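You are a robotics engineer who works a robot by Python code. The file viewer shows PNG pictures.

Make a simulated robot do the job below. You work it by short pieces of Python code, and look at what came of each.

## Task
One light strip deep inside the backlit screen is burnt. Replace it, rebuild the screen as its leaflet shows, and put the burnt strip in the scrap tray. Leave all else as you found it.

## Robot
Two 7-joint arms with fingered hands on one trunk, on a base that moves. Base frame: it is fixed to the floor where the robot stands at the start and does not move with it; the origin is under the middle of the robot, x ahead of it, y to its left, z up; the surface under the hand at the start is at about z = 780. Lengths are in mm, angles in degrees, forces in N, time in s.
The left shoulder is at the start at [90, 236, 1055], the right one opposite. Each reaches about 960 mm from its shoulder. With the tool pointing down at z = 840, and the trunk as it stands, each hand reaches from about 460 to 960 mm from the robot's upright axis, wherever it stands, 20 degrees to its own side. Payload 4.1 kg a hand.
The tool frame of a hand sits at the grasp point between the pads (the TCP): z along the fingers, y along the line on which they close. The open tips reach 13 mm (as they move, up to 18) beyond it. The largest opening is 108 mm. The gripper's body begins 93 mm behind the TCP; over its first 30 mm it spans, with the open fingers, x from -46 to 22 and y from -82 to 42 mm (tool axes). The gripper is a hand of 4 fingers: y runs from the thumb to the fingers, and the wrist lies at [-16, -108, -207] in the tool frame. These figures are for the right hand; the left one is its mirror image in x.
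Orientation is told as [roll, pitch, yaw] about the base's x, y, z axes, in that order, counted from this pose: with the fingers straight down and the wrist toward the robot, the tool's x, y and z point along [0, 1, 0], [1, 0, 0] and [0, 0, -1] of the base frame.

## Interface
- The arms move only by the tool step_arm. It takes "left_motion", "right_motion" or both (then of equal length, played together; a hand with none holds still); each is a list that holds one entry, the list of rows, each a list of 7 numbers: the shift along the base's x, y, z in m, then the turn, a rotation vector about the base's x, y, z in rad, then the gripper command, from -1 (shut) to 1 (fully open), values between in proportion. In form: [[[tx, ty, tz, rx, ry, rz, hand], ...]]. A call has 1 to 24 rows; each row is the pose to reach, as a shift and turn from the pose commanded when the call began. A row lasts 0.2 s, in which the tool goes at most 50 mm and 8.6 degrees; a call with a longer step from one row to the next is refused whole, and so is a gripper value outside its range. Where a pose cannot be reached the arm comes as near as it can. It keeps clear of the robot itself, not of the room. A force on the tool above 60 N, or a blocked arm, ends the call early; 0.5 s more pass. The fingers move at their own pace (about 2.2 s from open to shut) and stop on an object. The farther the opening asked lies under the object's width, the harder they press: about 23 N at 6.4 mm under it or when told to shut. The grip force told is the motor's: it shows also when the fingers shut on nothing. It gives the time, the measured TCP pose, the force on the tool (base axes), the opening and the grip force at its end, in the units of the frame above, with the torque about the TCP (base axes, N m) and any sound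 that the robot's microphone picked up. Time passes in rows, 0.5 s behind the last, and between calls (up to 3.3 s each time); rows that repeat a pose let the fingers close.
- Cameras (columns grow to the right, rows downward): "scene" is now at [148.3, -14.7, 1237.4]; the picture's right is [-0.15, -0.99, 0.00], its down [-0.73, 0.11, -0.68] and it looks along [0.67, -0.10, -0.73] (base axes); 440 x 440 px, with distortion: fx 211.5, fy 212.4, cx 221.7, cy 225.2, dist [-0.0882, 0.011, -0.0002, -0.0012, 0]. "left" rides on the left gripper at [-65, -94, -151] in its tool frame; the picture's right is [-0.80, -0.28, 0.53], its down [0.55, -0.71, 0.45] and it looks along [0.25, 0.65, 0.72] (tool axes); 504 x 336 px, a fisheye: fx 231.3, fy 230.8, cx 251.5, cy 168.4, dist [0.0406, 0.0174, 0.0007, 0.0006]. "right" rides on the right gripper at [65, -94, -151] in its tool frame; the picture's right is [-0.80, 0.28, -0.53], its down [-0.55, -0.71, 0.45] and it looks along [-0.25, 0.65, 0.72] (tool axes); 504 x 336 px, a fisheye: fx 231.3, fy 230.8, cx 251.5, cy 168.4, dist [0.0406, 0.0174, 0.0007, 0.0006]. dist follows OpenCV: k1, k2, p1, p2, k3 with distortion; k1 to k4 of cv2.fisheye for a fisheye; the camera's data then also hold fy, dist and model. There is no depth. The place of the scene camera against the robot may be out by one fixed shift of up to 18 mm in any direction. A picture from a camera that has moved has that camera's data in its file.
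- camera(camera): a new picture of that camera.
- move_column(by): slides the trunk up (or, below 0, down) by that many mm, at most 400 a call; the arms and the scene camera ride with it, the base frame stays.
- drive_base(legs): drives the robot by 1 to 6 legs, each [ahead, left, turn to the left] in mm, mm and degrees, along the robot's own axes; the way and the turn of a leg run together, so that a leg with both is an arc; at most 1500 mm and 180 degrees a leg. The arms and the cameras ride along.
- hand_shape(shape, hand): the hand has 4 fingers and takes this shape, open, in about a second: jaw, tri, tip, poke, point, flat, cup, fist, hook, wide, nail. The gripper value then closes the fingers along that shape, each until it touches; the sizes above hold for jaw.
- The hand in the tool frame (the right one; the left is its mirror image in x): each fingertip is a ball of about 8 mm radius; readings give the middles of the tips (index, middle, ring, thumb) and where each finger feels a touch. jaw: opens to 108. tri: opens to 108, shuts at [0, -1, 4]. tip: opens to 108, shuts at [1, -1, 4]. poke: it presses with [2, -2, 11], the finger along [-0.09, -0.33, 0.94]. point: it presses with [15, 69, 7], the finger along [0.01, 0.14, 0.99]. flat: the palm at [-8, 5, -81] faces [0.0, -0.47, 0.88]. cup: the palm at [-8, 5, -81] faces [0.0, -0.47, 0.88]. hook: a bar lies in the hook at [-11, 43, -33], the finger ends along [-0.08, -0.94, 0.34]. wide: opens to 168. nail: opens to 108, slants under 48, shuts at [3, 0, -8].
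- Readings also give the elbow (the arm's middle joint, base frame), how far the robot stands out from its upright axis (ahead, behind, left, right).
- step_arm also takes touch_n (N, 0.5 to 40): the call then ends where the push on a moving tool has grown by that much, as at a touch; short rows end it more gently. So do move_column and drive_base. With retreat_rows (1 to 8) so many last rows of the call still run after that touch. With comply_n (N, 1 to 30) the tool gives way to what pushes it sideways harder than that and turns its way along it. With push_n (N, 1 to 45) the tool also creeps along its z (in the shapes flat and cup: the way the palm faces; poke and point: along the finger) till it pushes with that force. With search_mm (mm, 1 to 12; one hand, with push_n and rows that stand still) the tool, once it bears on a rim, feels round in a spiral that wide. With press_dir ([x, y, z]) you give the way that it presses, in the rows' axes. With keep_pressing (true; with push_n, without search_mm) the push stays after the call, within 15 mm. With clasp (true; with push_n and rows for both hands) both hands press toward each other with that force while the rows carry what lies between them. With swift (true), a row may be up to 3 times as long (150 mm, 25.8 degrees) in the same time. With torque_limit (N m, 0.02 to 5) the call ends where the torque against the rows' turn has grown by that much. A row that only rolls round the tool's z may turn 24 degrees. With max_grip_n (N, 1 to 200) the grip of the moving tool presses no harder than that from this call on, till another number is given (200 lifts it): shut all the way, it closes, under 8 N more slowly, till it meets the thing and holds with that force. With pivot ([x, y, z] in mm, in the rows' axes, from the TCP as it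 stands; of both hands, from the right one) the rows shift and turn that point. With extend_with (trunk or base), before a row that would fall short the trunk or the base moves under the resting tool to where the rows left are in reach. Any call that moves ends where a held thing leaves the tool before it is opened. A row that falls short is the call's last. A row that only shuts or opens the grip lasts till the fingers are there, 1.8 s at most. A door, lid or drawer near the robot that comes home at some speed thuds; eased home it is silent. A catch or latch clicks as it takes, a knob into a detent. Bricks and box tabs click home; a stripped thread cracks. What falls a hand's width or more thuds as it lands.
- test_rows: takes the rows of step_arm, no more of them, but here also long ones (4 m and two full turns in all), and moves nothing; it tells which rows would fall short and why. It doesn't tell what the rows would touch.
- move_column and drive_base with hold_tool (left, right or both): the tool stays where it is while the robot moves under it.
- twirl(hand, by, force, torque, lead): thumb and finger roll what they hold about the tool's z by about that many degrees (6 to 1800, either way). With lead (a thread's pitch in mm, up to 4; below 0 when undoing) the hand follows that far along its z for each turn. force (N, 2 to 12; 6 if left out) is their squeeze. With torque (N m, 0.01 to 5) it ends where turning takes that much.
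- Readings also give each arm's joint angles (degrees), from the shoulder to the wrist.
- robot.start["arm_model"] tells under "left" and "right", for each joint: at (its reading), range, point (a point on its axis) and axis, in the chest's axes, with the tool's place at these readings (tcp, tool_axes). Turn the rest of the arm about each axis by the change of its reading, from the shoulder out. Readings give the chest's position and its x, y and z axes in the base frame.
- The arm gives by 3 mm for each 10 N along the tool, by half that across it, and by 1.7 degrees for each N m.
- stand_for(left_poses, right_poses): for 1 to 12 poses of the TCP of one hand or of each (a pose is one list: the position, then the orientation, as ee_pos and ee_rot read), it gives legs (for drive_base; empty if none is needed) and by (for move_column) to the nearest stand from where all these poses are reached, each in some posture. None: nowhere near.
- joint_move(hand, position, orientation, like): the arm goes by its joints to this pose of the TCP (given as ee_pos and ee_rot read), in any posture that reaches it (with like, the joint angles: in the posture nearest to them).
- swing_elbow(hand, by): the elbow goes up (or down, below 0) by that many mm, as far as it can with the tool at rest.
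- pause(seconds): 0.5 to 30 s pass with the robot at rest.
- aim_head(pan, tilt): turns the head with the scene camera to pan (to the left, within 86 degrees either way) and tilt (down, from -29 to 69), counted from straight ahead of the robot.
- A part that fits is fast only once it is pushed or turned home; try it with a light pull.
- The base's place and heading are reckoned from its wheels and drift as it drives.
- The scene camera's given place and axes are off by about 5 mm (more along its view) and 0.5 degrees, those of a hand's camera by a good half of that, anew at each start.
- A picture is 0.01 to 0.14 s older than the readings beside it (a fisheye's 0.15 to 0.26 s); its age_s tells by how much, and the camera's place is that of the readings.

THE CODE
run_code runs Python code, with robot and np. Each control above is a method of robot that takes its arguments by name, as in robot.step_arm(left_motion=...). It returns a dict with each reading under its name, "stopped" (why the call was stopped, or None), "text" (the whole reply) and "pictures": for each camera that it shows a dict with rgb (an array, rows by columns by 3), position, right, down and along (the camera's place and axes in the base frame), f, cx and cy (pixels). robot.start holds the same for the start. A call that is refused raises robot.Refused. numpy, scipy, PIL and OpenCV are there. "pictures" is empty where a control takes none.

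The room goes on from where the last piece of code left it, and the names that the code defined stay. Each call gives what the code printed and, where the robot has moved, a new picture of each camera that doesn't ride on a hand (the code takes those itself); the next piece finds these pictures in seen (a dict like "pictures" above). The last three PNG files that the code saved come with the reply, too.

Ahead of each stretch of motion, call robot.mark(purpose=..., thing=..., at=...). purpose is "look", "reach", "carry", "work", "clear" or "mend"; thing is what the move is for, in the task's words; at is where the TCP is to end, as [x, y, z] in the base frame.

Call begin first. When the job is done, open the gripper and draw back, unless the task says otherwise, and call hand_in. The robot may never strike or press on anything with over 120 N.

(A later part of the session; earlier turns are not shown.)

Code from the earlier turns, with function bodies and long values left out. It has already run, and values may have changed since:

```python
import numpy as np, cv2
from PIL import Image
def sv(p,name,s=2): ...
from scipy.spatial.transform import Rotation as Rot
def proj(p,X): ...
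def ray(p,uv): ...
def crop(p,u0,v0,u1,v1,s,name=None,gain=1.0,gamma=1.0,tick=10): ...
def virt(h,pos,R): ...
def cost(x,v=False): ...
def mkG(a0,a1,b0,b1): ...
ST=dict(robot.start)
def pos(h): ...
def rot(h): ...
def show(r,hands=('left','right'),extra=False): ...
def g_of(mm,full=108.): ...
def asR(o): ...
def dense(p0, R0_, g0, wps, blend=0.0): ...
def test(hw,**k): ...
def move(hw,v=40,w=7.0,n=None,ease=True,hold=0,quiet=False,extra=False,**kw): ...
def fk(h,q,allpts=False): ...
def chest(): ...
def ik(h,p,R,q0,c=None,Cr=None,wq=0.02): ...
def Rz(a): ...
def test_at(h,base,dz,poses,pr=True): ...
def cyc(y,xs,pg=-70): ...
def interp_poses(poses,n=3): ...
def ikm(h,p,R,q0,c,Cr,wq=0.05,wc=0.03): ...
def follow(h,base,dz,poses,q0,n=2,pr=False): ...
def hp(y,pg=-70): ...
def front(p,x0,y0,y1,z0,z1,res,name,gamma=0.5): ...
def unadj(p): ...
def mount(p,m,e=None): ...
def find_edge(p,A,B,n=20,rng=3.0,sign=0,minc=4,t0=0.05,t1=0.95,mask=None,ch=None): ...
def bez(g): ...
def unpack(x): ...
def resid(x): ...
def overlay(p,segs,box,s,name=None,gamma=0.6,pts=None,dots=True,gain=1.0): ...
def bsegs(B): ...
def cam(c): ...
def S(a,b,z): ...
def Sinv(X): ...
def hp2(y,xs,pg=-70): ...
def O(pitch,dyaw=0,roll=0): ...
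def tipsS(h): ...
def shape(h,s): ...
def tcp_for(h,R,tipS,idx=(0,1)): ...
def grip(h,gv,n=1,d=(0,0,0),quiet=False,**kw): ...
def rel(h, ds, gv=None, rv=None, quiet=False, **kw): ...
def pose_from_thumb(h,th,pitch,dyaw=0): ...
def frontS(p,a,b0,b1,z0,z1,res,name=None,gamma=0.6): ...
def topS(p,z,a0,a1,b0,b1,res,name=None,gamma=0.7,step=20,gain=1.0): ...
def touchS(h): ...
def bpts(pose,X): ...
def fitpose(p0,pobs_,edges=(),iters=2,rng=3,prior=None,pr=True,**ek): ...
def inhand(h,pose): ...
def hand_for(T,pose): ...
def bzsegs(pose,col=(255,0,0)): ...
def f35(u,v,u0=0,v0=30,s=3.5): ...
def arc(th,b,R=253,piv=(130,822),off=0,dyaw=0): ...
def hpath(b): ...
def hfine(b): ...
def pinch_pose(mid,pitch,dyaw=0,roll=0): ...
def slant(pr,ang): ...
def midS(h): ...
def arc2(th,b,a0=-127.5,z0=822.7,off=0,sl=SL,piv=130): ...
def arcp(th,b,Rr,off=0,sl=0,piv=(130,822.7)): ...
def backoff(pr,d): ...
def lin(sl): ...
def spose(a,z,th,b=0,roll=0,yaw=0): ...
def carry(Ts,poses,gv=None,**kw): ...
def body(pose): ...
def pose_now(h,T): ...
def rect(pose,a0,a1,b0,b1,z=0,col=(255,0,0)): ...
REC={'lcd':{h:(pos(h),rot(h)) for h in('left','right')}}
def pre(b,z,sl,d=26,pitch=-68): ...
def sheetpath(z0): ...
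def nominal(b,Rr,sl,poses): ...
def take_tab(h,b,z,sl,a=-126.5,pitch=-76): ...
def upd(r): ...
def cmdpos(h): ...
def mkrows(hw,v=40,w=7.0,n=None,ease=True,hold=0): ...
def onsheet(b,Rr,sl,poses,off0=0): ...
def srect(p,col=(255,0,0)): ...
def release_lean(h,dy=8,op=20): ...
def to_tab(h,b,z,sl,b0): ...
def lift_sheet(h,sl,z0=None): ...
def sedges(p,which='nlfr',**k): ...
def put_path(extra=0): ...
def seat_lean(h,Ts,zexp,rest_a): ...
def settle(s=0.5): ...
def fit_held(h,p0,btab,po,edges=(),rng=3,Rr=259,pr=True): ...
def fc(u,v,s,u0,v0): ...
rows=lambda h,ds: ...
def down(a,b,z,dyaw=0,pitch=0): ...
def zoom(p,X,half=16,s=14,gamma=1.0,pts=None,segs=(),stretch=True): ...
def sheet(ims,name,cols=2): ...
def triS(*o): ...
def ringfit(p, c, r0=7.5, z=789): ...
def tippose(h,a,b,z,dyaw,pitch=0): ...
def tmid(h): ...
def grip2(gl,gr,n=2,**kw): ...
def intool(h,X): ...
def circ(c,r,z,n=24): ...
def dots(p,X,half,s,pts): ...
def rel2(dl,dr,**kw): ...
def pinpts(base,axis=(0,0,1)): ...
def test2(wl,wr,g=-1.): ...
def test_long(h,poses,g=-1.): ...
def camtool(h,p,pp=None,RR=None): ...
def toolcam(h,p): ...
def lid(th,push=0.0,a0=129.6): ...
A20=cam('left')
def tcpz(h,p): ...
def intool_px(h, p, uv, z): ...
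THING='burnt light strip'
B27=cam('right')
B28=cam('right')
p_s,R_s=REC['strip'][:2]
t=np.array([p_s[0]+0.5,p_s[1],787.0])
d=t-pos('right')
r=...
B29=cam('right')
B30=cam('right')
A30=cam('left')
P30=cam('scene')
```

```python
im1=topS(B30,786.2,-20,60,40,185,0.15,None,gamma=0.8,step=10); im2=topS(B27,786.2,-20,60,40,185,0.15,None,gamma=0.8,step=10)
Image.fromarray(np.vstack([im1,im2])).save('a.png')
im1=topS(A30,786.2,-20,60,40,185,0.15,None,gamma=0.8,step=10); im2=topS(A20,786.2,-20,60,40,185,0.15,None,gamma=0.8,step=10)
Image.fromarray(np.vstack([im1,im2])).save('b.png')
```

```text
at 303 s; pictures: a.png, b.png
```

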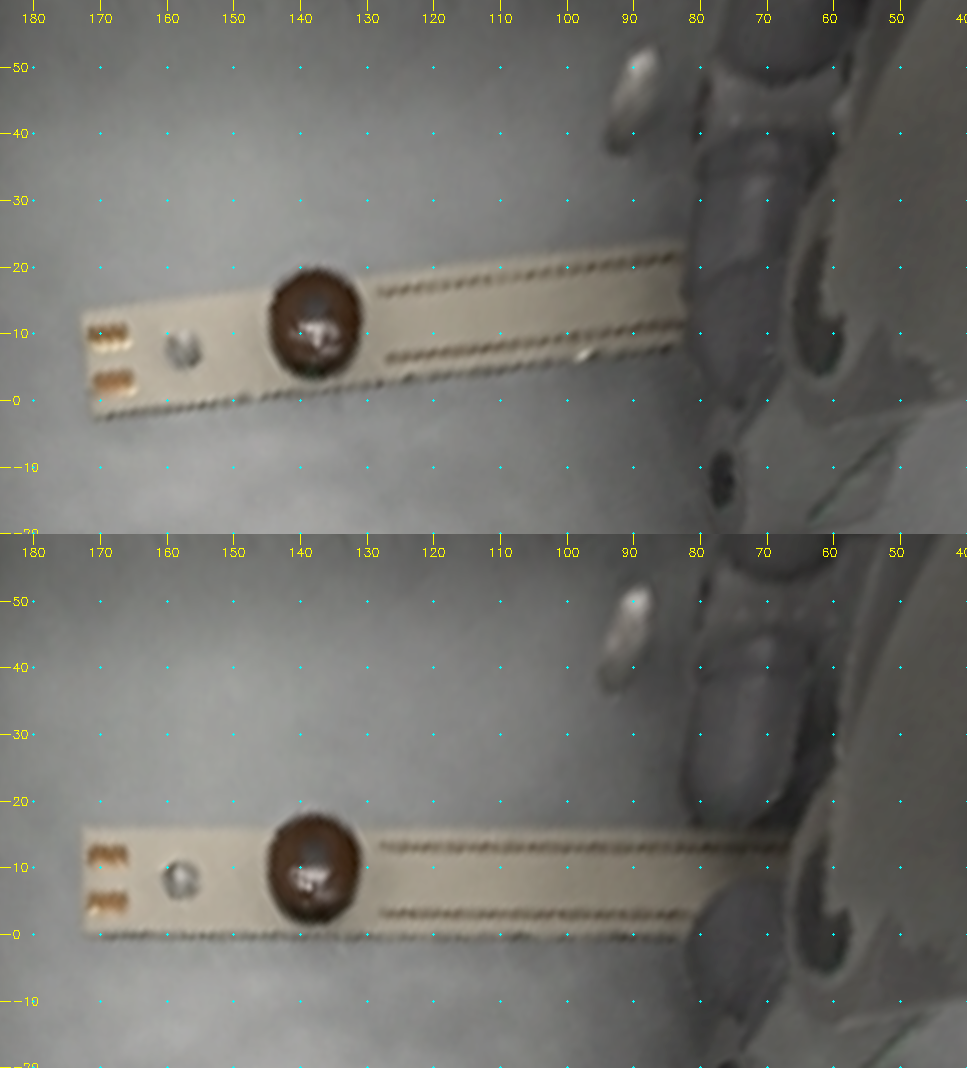

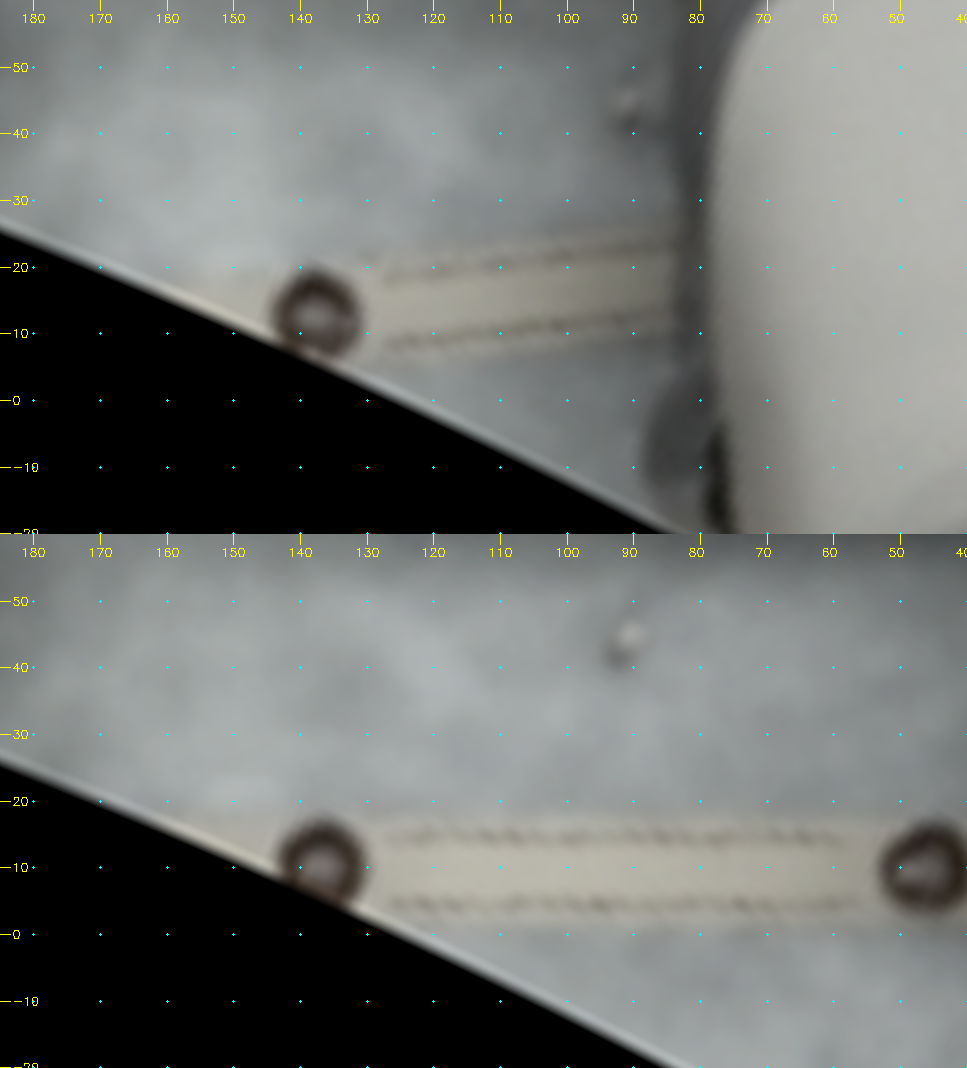

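```python
pr_,Rr_=pos('right'),rot('right')
t=(S(8+49*np.tan(np.radians(6.5))+1.2,108,798),O(0,6.5))
robot.mark(purpose='mend',thing=THING,at=list(map(float,t[0])))
r=move({'right':[(pr_+[0,0,4],Rr_,-1),(pr_+[0,2,13],Rr_,g_of(12)),(t[0]+[0,0,2],t[1],g_of(26)),t]},v=[4,8,14,6],hold=2)
print(r['right_fingertips'])
B31=cam('right'); topS(B31,786.2,-30,60,20,185,0.16,'a.png',gamma=0.8,step=10)
```

```text
t 304.8 stopped: None
  right [605.3, 61.8, 800.0] [0.1, 0.1, 9.6] F [-0.6, -0.4, 0.3] T [-0.02, 0.01, 0.02] open 24.5 gf 0.1
  * left_mean force : [-0.21, 0.73, 0.01]
  * left_touch : [[-10.2, -1.0, 3.4], [7.7, -0.8, 2.9], None, [-1.2, -1.9, 2.7]]
  * right_mean force : [-0.17, 0.04, -0.19]
  * right joints allow a turn about the tool's z of : [40.0, -130.0]
[[1.8, 22.0, -6.6], [-9.3, -3.8, -51.0], [-26.5, -8.0, -60.2], [0.3, -21.4, -8.8]]
at 305 s; pictures: scene, a.png
```

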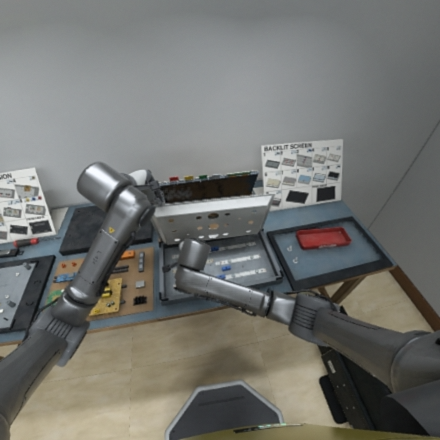

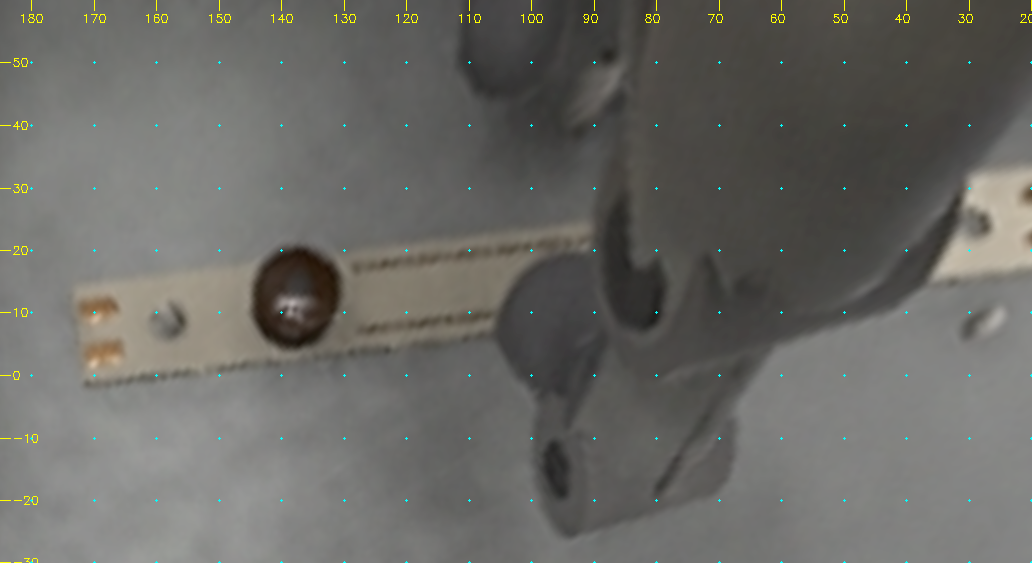

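```python
def rect2tool(h,p,a,b,z): return intool_px(h,p,proj(p,S(a,b,z)),z)
c1=rect2tool('right',B31,8.8,158.2,786.2); c2=rect2tool('right',B31,24.4,28.8,786.2); print(c1,c2)
yc=c1[1]+(c2[1]-c1[1])*(c1[0]-1.5)/(c1[0]-c2[0]); print(yc, tcpz('right',B31))
d=rot('right')@np.array([0,yc+0.6,0]); dz=tcpz('right',B31)-787.0
robot.mark(purpose='mend',thing=THING,at=list(map(float,pos('right')+d-[0,0,15])))
r=rel('right',[d*0.5-[0,0,4],d-[0,0,dz-3],d-[0,0,dz]],quiet=True)
r=grip('right',g_of(26),n=6,push_n=3)
if r['right_force'][2]>1.5 and pos('right')[2]<785.6:
    r=grip('right',-1,n=9,push_n=3,max_grip_n=5)
    print(r['right_fingertips'])
B32=cam('right'); sheet([zoom(B32,S(12,118,788),half=60,s=8)],'a.png',1)
```

```text
[50.15 -2.74 13.6 ] [-80.26  -1.68  13.37]
-2.344618020625567 799.7114764672239
t 307.6 stopped: None
  right [602.4, 60.4, 784.6] [0.2, 0.0, 10.1] F [0.5, 0.8, 2.5] T [0.02, -0.05, 0.0] open 25.9 gf 0.0
  * left_mean force : [-0.25, 0.52, 0.12]
  * left_touch : [[-10.3, -1.1, 3.9], [7.8, -1.2, 2.9], None, [-1.0, -2.4, 2.6]]
  * right_mean force : [0.51, 0.37, 2.46]
  * right_touch : [[4.3, 18.4, 1.1], None, None, None]
  * right joints allow a turn about the tool's z of : [40.0, -130.0]
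[[ 34.1 110.9 793.5]
 [ 10.7  97.3 835.6]
 [  8.6  79.7 844.7]
 [ -7.9 104.9 793.4]]
t 310.7 stopped: None
  right [602.4, 59.9, 784.8] [0.2, 0.1, 10.0] F [0.7, -0.4, 2.9] T [0.04, -0.01, -0.02] open 8.5 gf 4.4
  * left_mean force : [-0.04, 0.0, 0.01]
  * left_touch : [[-11.8, -2.8, 3.1], [10.8, -2.3, 3.0], None, [-0.1, -3.4, 3.7]]
  * right_mean force : [0.43, -0.49, 3.41]
  * right_touch : [[-0.6, 10.2, 0.0], None, None, [-3.5, -6.8, -1.1]]
  * right joints allow a turn about the tool's z of : [40.0, -130.0]
[[ 25.8 111.3 791.6]
 [ 12.2  96.9 845.4]
 [ 10.7  79.4 854.7]
 [  0.7 106.2 792.9]]
[[3.2, 12.9, -6.8], [-9.3, -2.4, -60.6], [-26.5, -5.9, -70.0], [1.0, -12.7, -8.1]]
at 311 s; pictures: scene, a.png
```

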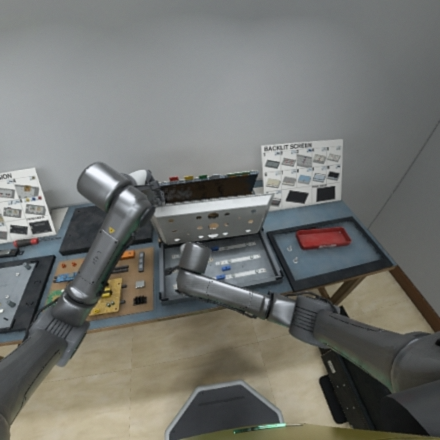

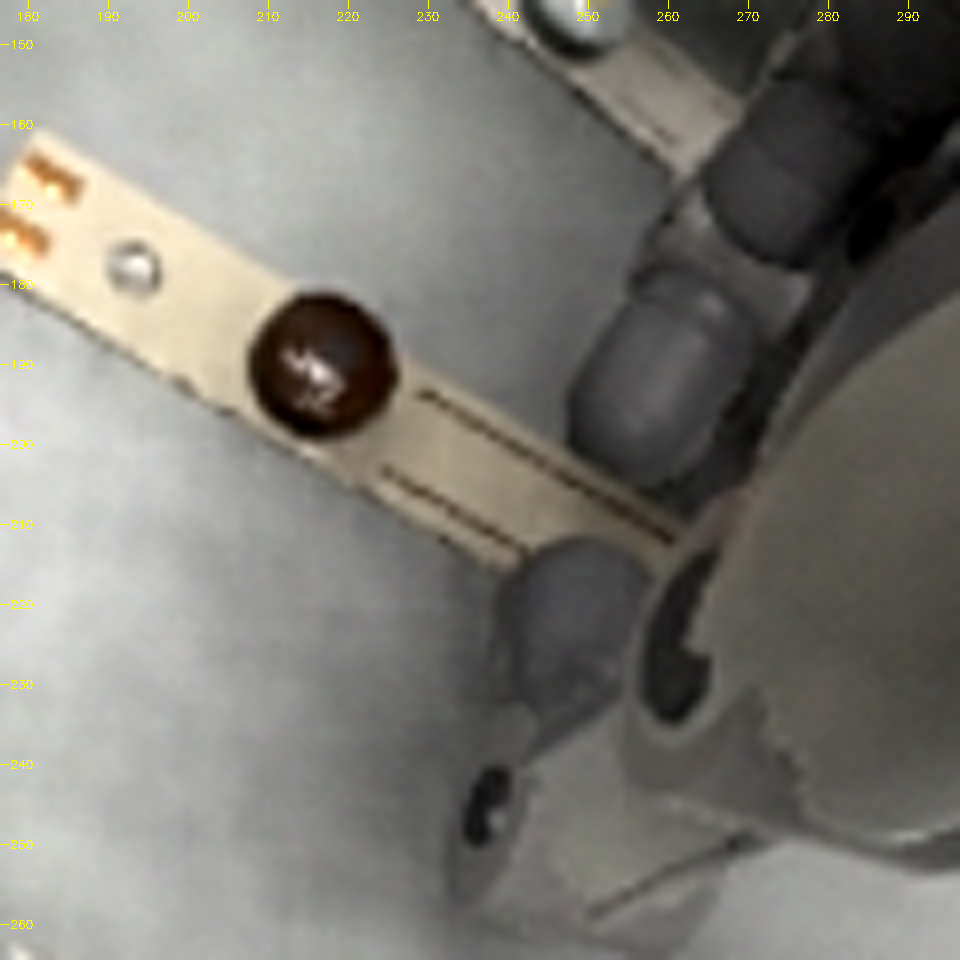

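```python
robot.mark(purpose='work',thing=THING,at=list(map(float,pos('right')+[0,0,12])))
r=rel('right',[(0,0,z) for z in (4,12)])
print(r['right_fingertips'])
B33=cam('right'); sv(B33,'a.png',2)
```

```text
t 311.8 stopped: stopped in row 2 (right hand): the held thing left the tool; the commanded pose is now the measured one
  right [603.1, 60.9, 794.5] [0.2, 0.2, 10.1] F [-0.1, -0.9, -0.1] T [-0.04, 0.01, -0.01] open 0.0 gf 4.2
  * left_touch : [[-9.7, -0.7, 3.7], [7.5, -1.0, 3.3], None, [-1.6, -1.8, 2.9]]
  * right joints allow a turn about the tool's z of : [40.0, -130.0]
  * stopped in row 2 (right hand) : the held thing left the tool; the commanded pose is now the measured one
[[ 21.4 111.7 801.3]
 [ 11.6  97.2 845.6]
 [  9.8  79.3 854.7]
 [  8.1 108.7 801.9]]
[[3.2, 7.7, -6.8], [-9.9, -3.9, -51.1], [-27.4, -7.8, -60.3], [1.8, -5.9, -7.4]]
at 312 s; pictures: scene, a.png
```

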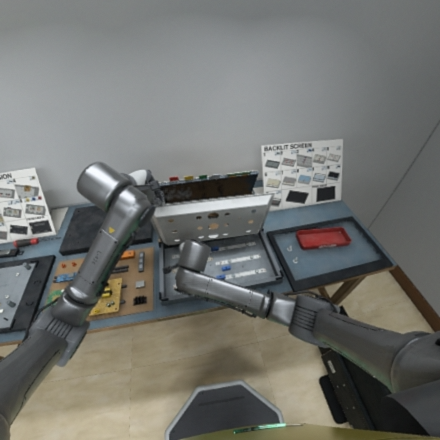

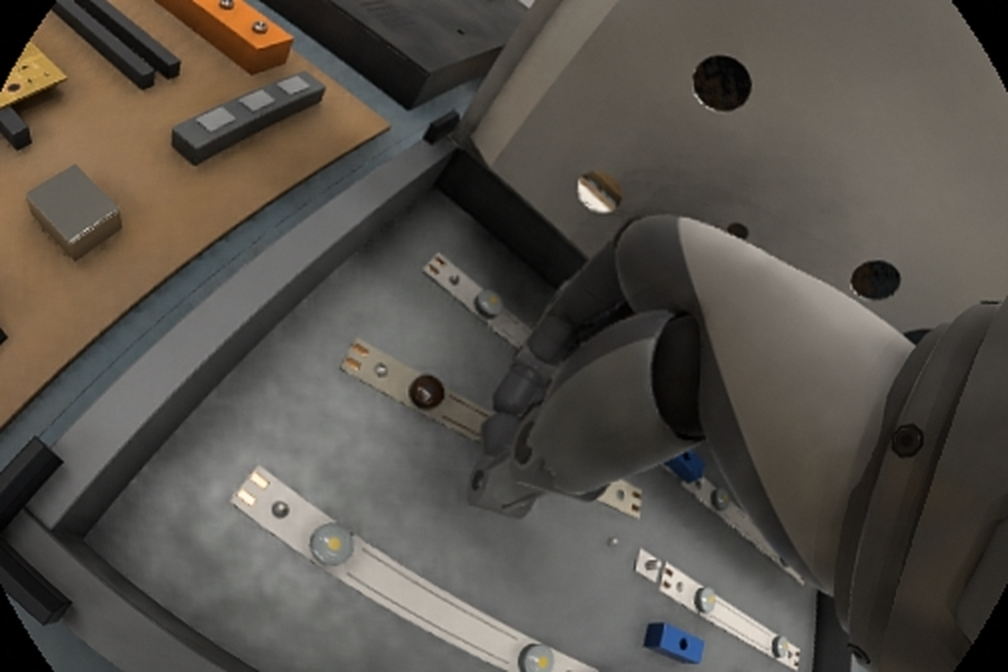

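```python
settle(); B33=cam('right')
topS(B33,786.2,-20,70,0,185,0.18,'a.png',gamma=0.8,step=10)
q,w_,h_=ringfit(B33,(13,137.5),z=789.5); print(q,w_,h_)
cl=rect2tool('right',B33,*q,789.5); print(cl,tcpz('right',B33))
```

```text
[ 13.23 126.8 ] 27.290307998657227 53.27302169799805
[20.5  -1.31  4.83] 794.2550985327794
at 312 s; pictures: scene, a.png
```

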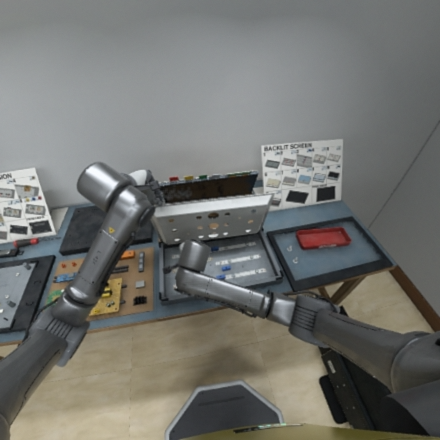

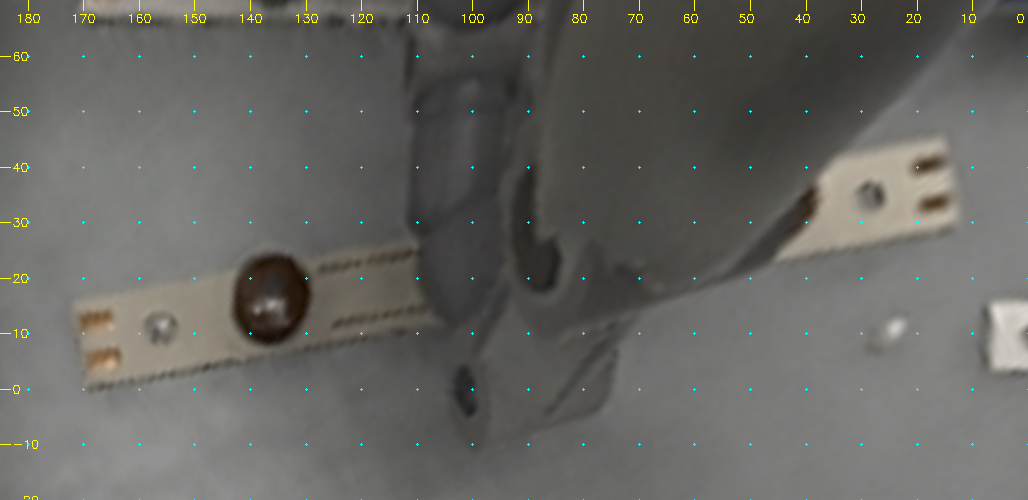

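```python
cl=rect2tool('right',B33,14.4,136.6,786.2); print(cl)
R0_=rot('right'); R1_=Rz(4.3)@R0_
d=R0_@np.r_[cl[:2],0]-R1_@np.array([1.8,-0.4,0]); d[2]=0
def relR(h,ds,Rn,gv,**kw):
    rv=Rot.from_matrix(Rn@rot(h).T).as_rotvec(); n=len(ds)
    return rel(h,ds,gv=gv,rv=[rv*min(1,(i+1)/max(1,n-2)) for i in range(n)],**kw)
robot.mark(purpose='mend',thing=THING,at=list(map(float,pos('right')+d-[0,0,9])))
r=relR('right',[d*0.2+[0,0,2],d*0.55+[0,0,3],d*0.9+[0,0,2],d,d-[0,0,1]],R1_,[g_of(10),g_of(20),g_of(27),g_of(27),g_of(27)],max_grip_n=12)
r=settle(); print(r['right_fingertips'])
B34=cam('right'); sheet([zoom(B34,S(13,137,790),half=40,s=12)],'a.png',1)
```

```text
[30.09  1.04  8.16]
t 313.8 stopped: None
  right [600.0, 88.4, 793.4] [0.3, 0.3, 14.4] F [0.7, 0.4, 0.6] T [-0.01, 0.02, -0.01] open 26.0 gf 0.0
  * left_touch : [[-10.0, -2.5, 4.0], [7.6, -1.0, 3.2], None, [-1.3, -1.1, 3.8]]
  * right joints allow a turn about the tool's z of : [40.0, -120.0]
[[ 33.4 140.  800.6]
 [ 10.9 124.1 844.6]
 [ 10.6 107.6 853.8]
 [ -8.6 130.9 801.7]]
[[0.8, 21.2, -7.3], [-10.3, -4.1, -51.2], [-26.4, -7.6, -60.5], [-0.2, -21.8, -8.2]]
at 314 s; pictures: scene, a.png
```

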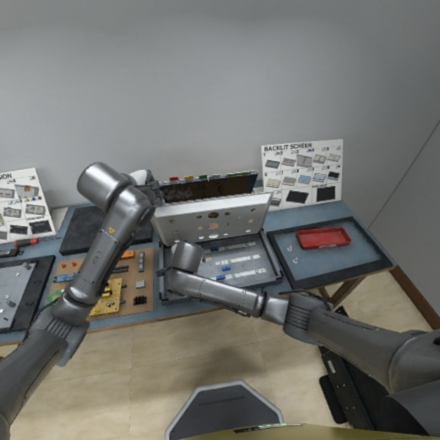

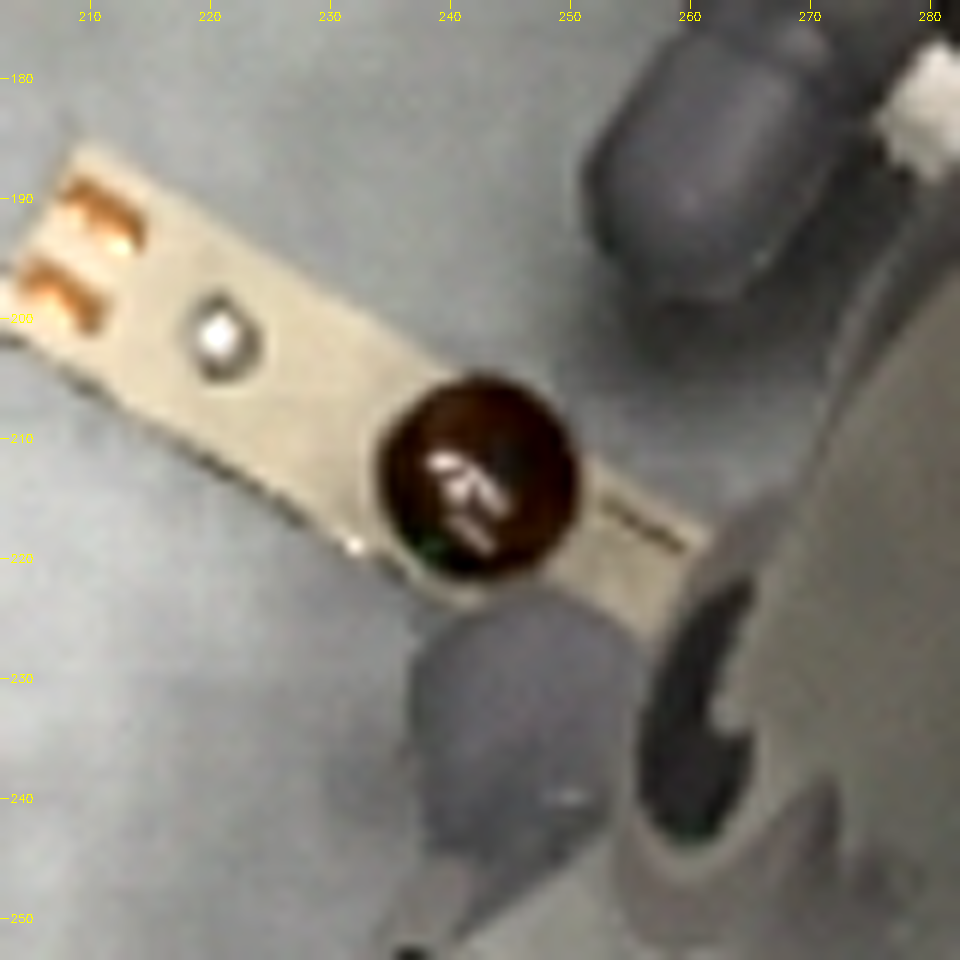

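```python
cl=intool_px('right',B34,(242.3,213.2),788.0); ch=intool_px('right',B34,(221,201.8),786.2); print(cl,ch,tcpz('right',B34))
d=rot('right')@np.array([cl[0]-1.5,cl[1]+0.3,0]); d[2]=0; dz=tcpz('right',B34)-786.2
r=rel('right',[d*0.6-[0,0,3],d-[0,0,dz]],quiet=True)
r=grip('right',g_of(26),n=4,push_n=3)
if r['right_force'][2]>1.2 and pos('right')[2]<785.8:
    r=grip('right',-1,n=7,push_n=3,max_grip_n=8)
    print(r['right_fingertips'])
B35=cam('right'); sheet([zoom(B35,S(13,137,790),half=40,s=12)],'a.png',1)
```

```text
[ 1.78 -0.22  5.3 ] [21.64 -0.34  7.2 ] 793.2858130644861
t 316.5 stopped: None
  right [600.9, 90.1, 784.1] [0.3, 0.0, 14.3] F [0.8, 0.9, 3.0] T [0.01, -0.04, -0.02] open 26.9 gf 0.2
  * left_mean force : [0.08, 0.45, -0.04]
  * left_touch : [[-10.3, -0.6, 3.7], [7.5, -0.2, 4.3], None, [-0.9, -1.8, 2.2]]
  * right_mean force : [0.76, 0.23, 2.38]
  * right_touch : [[5.1, 17.7, 1.2], None, None, None]
  * right joints allow a turn about the tool's z of : [40.0, -120.0]
[[ 33.4 142.4 793. ]
 [ 11.6 125.7 835.2]
 [ 11.2 109.2 844.5]
 [ -7.7 132.5 792.3]]
t 319.2 stopped: None
  right [600.7, 89.8, 783.8] [0.3, 0.1, 14.3] F [-0.4, -1.2, 2.3] T [0.04, 0.03, 0.0] open 10.2 gf 8.5
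  * left_mean force : [-0.08, -0.06, 0.19]
  * left_touch : [[-9.4, -1.3, 3.2], [11.1, -0.9, 3.0], None, [-0.7, -2.5, 2.7]]
  * right_mean force : [0.78, 0.1, 2.64]
  * right_touch : [[-0.5, 9.0, -2.0], None, None, [-2.7, -7.3, -1.9]]
  * right joints allow a turn about the tool's z of : [40.0, -120.0]
[[ 25.6 140.5 791.9]
 [ 12.7 126.6 847.7]
 [ 13.3 109.  855.4]
 [  0.4 135.5 792.8]]
[[1.6, 12.7, -8.1], [-9.4, -2.7, -63.9], [-26.7, -5.5, -71.7], [1.4, -13.0, -9.0]]
at 319 s; pictures: scene, a.png
```

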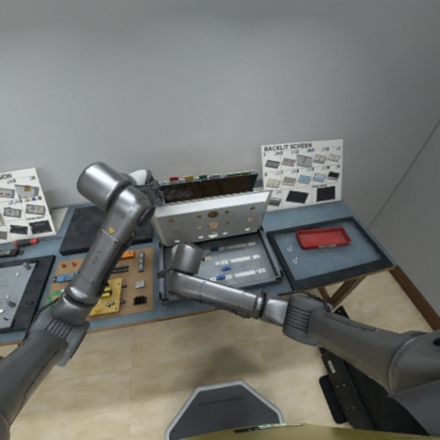

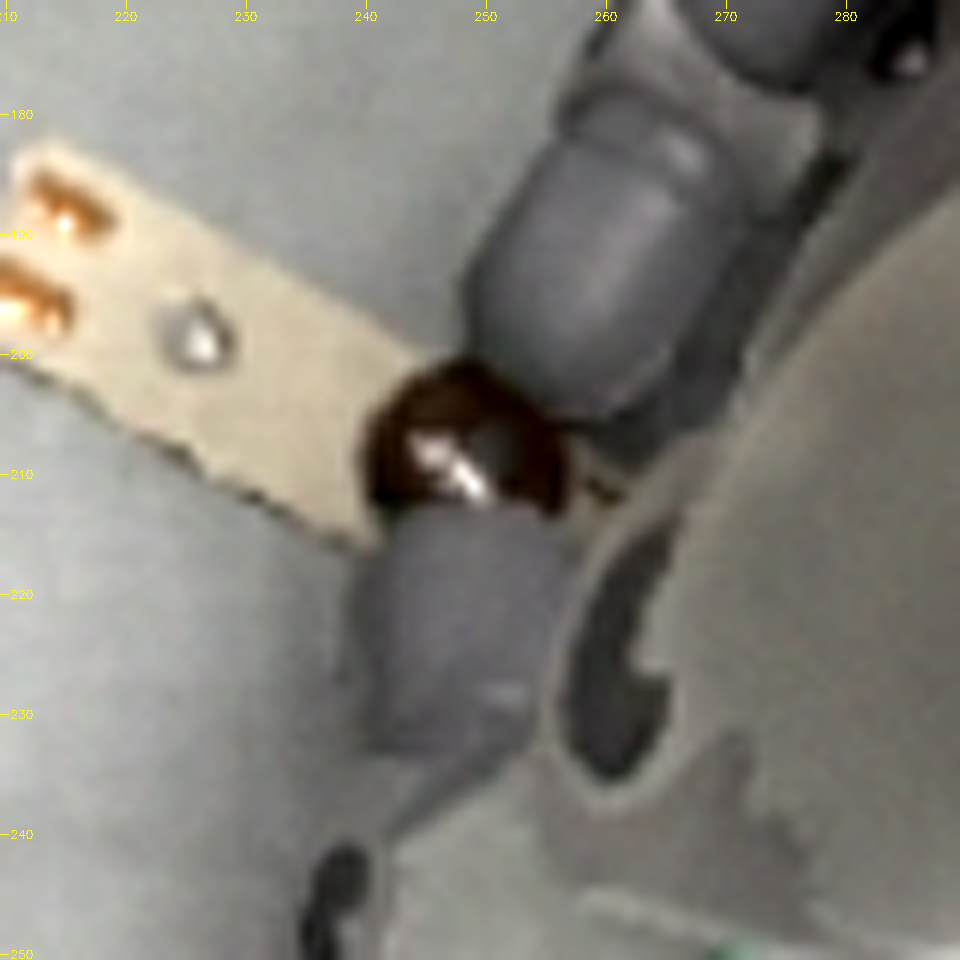

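```python
r=grip('right',-1,n=4,push_n=3,max_grip_n=18)
print(r['right_fingertips'])
B36=cam('right'); sheet([zoom(B35,S(13,137,790),half=30,s=8),zoom(B36,S(13,137,790),half=30,s=8)],'a.png'); sv(B36,'b.png',2)
```

```text
t 320.5 stopped: None
  right [600.6, 89.8, 784.1] [0.3, 0.1, 14.3] F [0.0, -0.3, 3.3] T [0.01, 0.03, -0.01] open 8.8 gf 17.8
  * left_mean force : [0.12, -0.63, -0.21]
  * left_touch : [[-9.9, -1.1, 4.3], [10.6, -0.9, 3.6], None, [-1.1, -1.2, 3.1]]
  * right_mean force : [0.05, 0.33, 3.8]
  * right_touch : [[-1.0, 8.7, -1.6], None, None, [-2.6, -6.9, -1.2]]
  * right joints allow a turn about the tool's z of : [40.0, -120.0]
[[ 25.5 140.5 792.2]
 [ 13.4 127.5 847.1]
 [ 14.3 108.9 854.3]
 [  0.4 135.3 791.8]]
[[1.6, 12.7, -8.1], [-8.6, -1.8, -63.0], [-27.0, -4.4, -70.3], [1.2, -13.0, -7.7]]
at 321 s; pictures: scene, a.png, b.png
```

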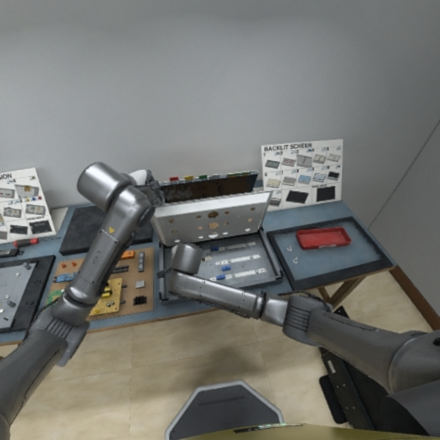

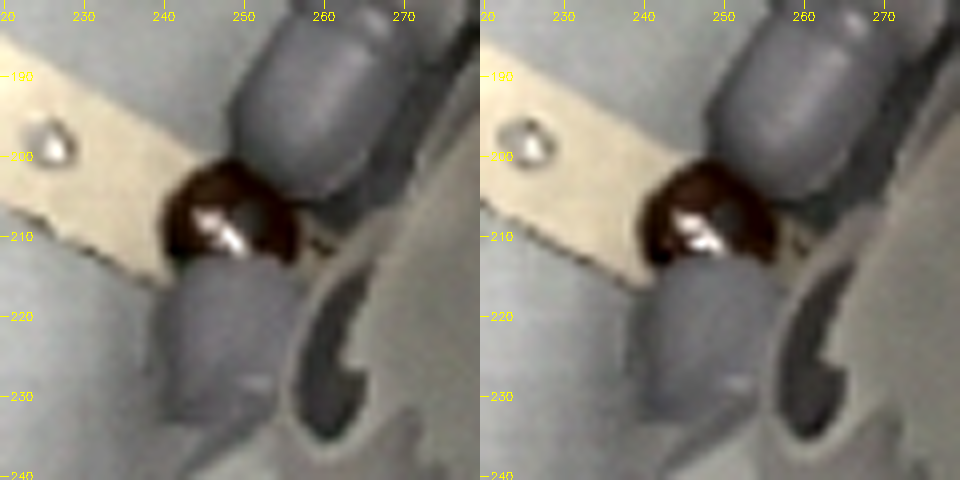

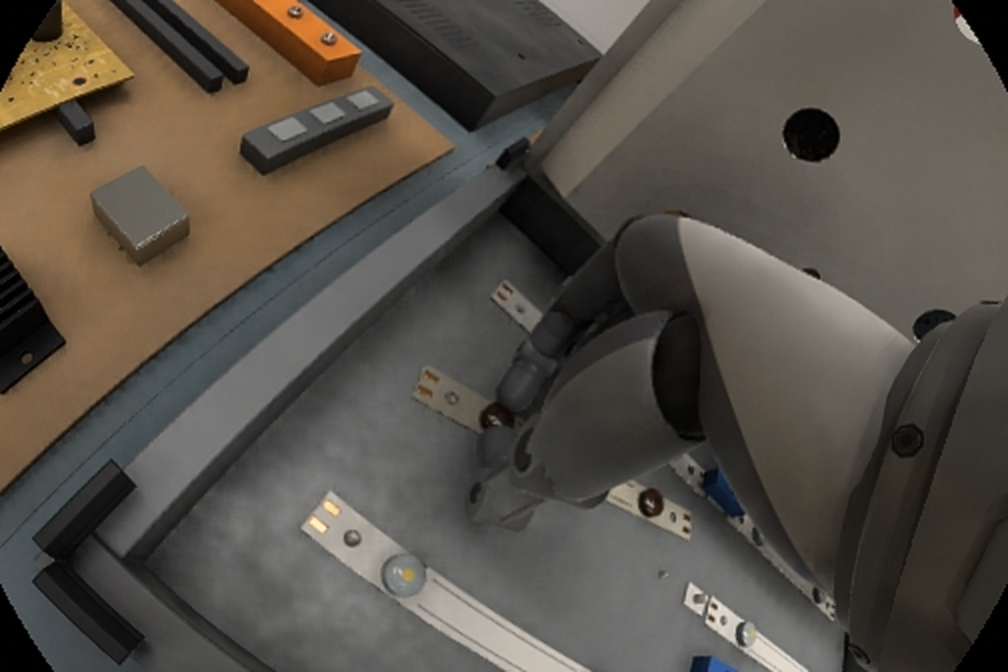

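```python
robot.mark(purpose='work',thing=THING,at=list(map(float,pos('right')+[0,0,12])))
r=rel('right',[(0,0,z) for z in (1.5,3.5,6,9,12)])
print(r['right_fingertips'])
B37=cam('right'); sheet([zoom(B36,S(13,137,790),half=40,s=6),zoom(B37,S(13,137,800),half=40,s=6)],'a.png'); sv(B37,'b.png',2)
```

```text
t 322.0 stopped: None
  right [598.2, 89.3, 796.4] [0.3, 0.1, 14.4] F [0.2, 0.8, -0.1] T [-0.03, -0.02, 0.0] open 8.1 gf 18.4
  * left_touch : [[-10.4, -0.6, 4.5], [11.3, -1.3, 2.7], None, [-1.1, -3.0, 3.0]]
  * right_touch : [[-2.4, 9.5, -0.4], None, None, [-3.1, -7.3, -0.9]]
  * right joints allow a turn about the tool's z of : [40.0, -120.0]
[[ 22.6 141.7 804.2]
 [ 11.  127.2 859.4]
 [ 11.9 108.6 866.6]
 [ -2.  134.9 804.1]]
[[3.2, 12.5, -7.8], [-8.6, -1.8, -63.0], [-27.0, -4.4, -70.3], [1.2, -13.0, -7.7]]
at 322 s; pictures: scene, a.png, b.png
```

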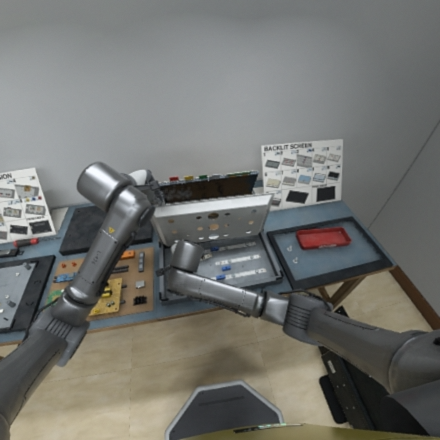

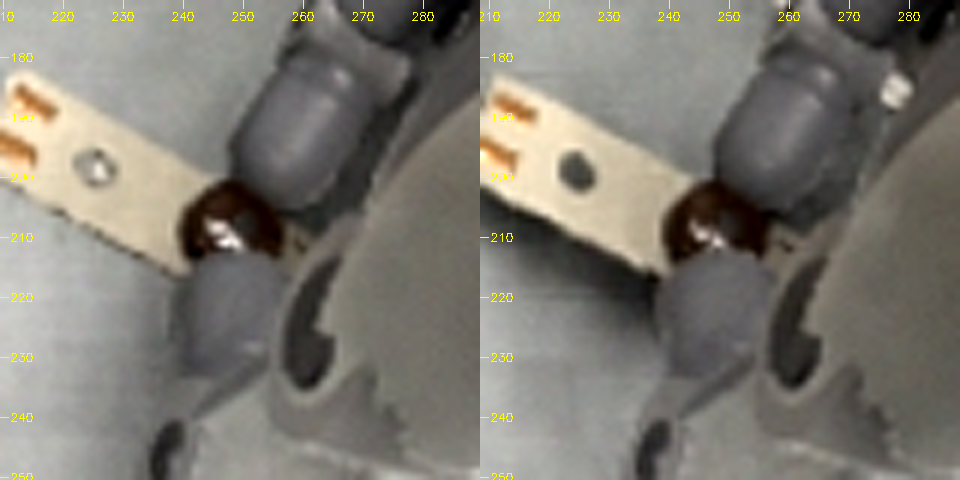

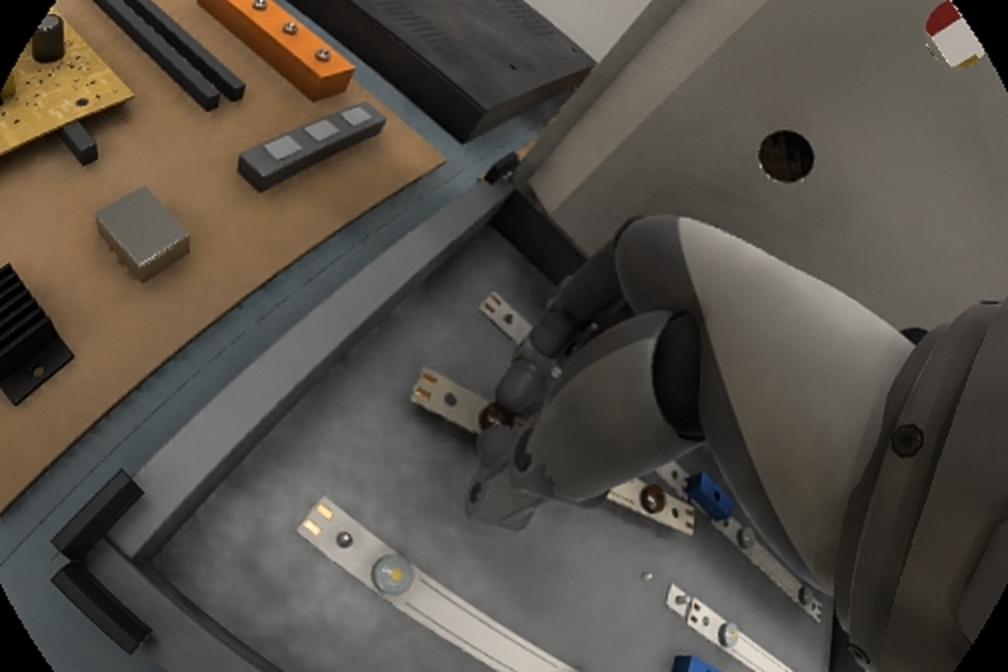

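```python
w=[(S(8,132,832),O(0,8)),(S(0,20,856),O(0,3)),(S(8,-250,862),O(0,0)),(S(29,-400,852),O(0,0)),(S(31,-421,826),O(0,0))]
test_long('right',w+[(S(31,-421,786),O(0,0))])
robot.mark(purpose='carry',thing=THING,at=list(map(float,S(31,-421,786))))
r=move({'right':w},v=[22,42,45,45,20],hold=1)
settle(); B38=cam('right'); P38=cam('scene'); sv(B38,'a.png',2)
topS(B38,808,-60,120,-620,-300,0.32,'b.png',gamma=0.8)
```

```text
every row is in reach
t 323.5 stopped: stopped in row 5 (right hand): the held thing left the tool; the commanded pose is now the measured one
  right [596.7, 34.2, 844.4] [-0.2, -0.4, 9.3] F [-0.2, 0.1, 0.2] T [-0.05, 0.01, -0.02] open 0.2 gf 10.1
  * left_touch : [[-10.7, -0.8, 3.6], [8.8, -1.4, 2.5], None, [-1.3, -1.1, 3.6]]
  * right joints allow a turn about the tool's z of : [60.0, -160.0]
  * stopped in row 5 (right hand) : the held thing left the tool; the commanded pose is now the measured one
at 324 s; pictures: scene, a.png, b.png
```

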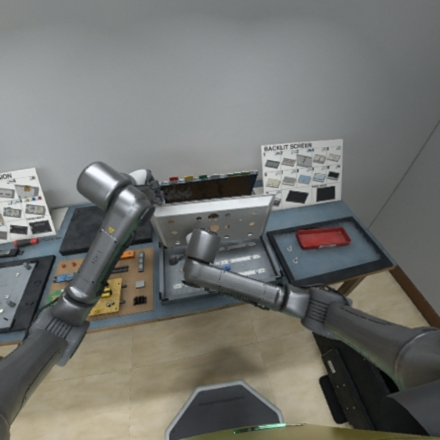

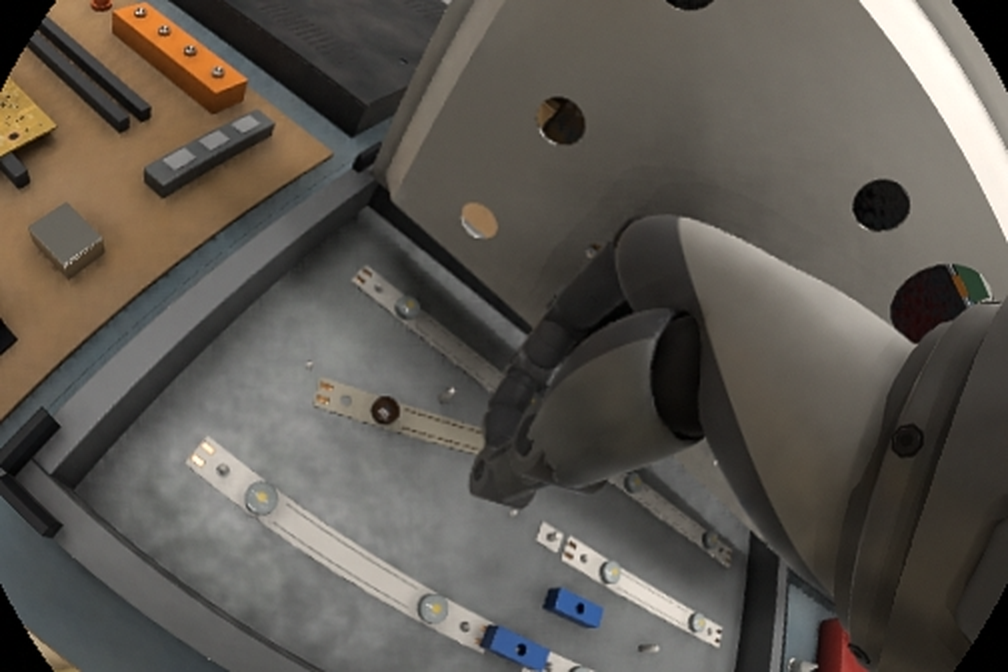

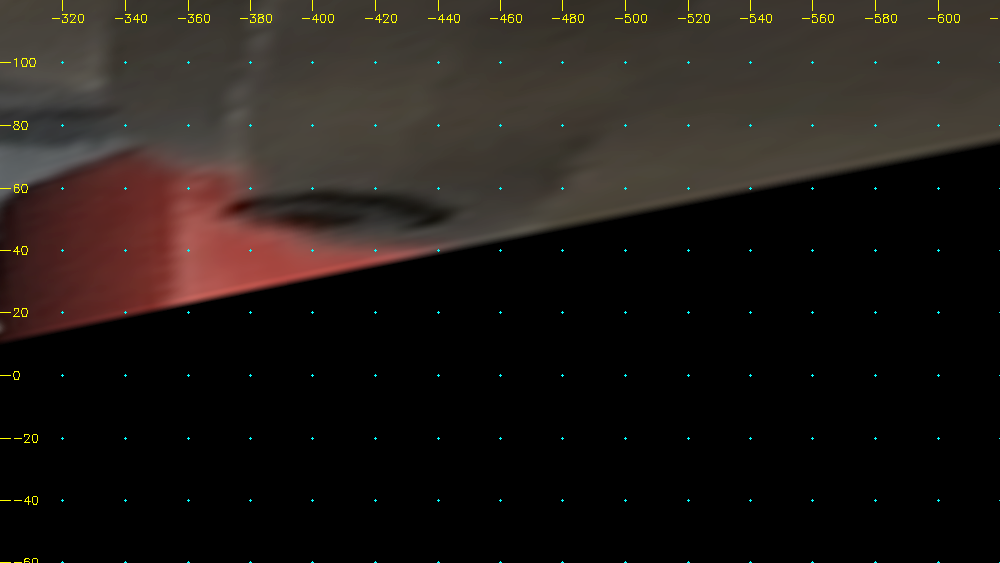

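```python
A38=cam('left')
im1=topS(B38,786.2,-40,95,-20,180,0.2,None,gamma=0.8,step=10); im2=topS(A38,786.2,-40,95,-20,180,0.2,None,gamma=0.8,step=10)
Image.fromarray(im1).save('a.png'); Image.fromarray(im2).save('b.png')
print(ST['left_fingertips'],midS('left'),ST.get('left_mean force'))
```

```text
[[-10.3, 3.9, 4.1], [9.9, 4.6, 3.9], [26.6, -4.3, -70.6], [-0.9, -7.5, 2.6]] [  74.24  161.13 1067.26] [-0.13, 0.21, 2.09]
at 324 s; pictures: a.png, b.png
```

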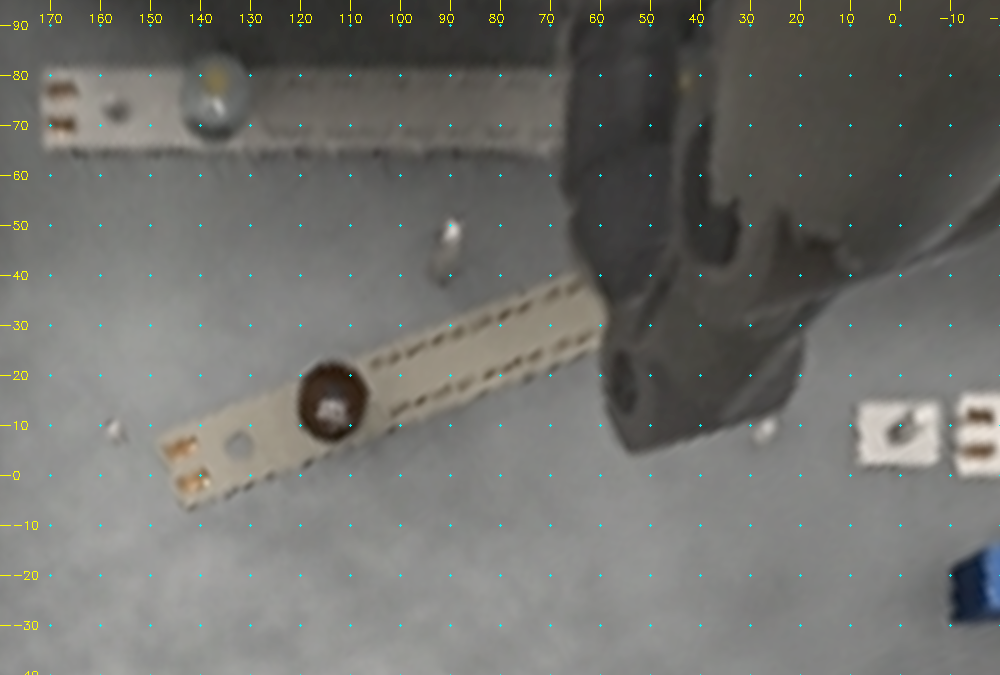

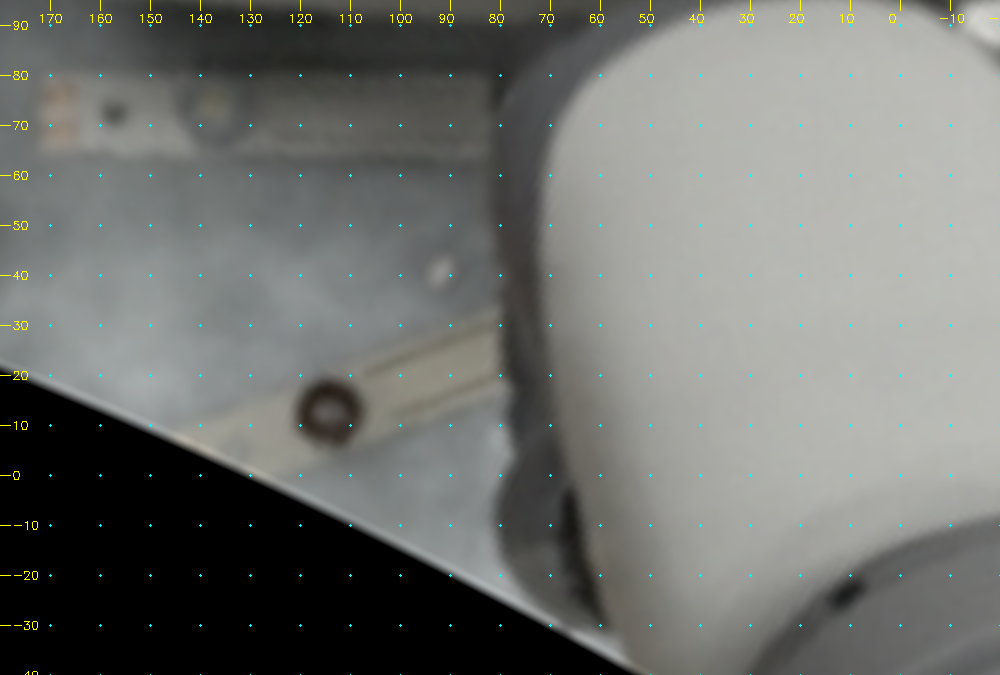

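```python
tc=toolcam('right',B36)
def onx(tc,uv,x):
    v=ray(tc,np.array(uv,float))[0]; o=tc['position']; return (o+v*(x-o[0])/v[0]).round(1)
for nm,uv,x in (('tip',(258,194),2),('dip',(265,180),4),('pip',(277,165),7),('pip out',(268,160),7),('prox out',(285,143),10),('mcp',(328,125),12),('mcp out',(310,118),12)):
    print(nm,onx(tc,uv,x))
# hand silhouette from the left camera
crop(A38,300,200,504,336,5,'a.png',gamma=0.7)
crop(B36,230,90,380,240,6,'b.png',gamma=0.5)
print(pos('right'),Sinv(pos('right')))
```

```text
tip [  2.   11.6 -12.6]
dip [  4.   20.3 -21.2]
pip [  7.   22.8 -39.5]
pip out [  7.   40.8 -21.2]
prox out [ 10.   38.6 -48. ]
mcp [ 12.   13.9 -95.2]
mcp out [ 12.   39.7 -77.2]
[597.2  31.9 844.1] [  6.51  79.01 844.1 ]
at 324 s; pictures: a.png, b.png
```

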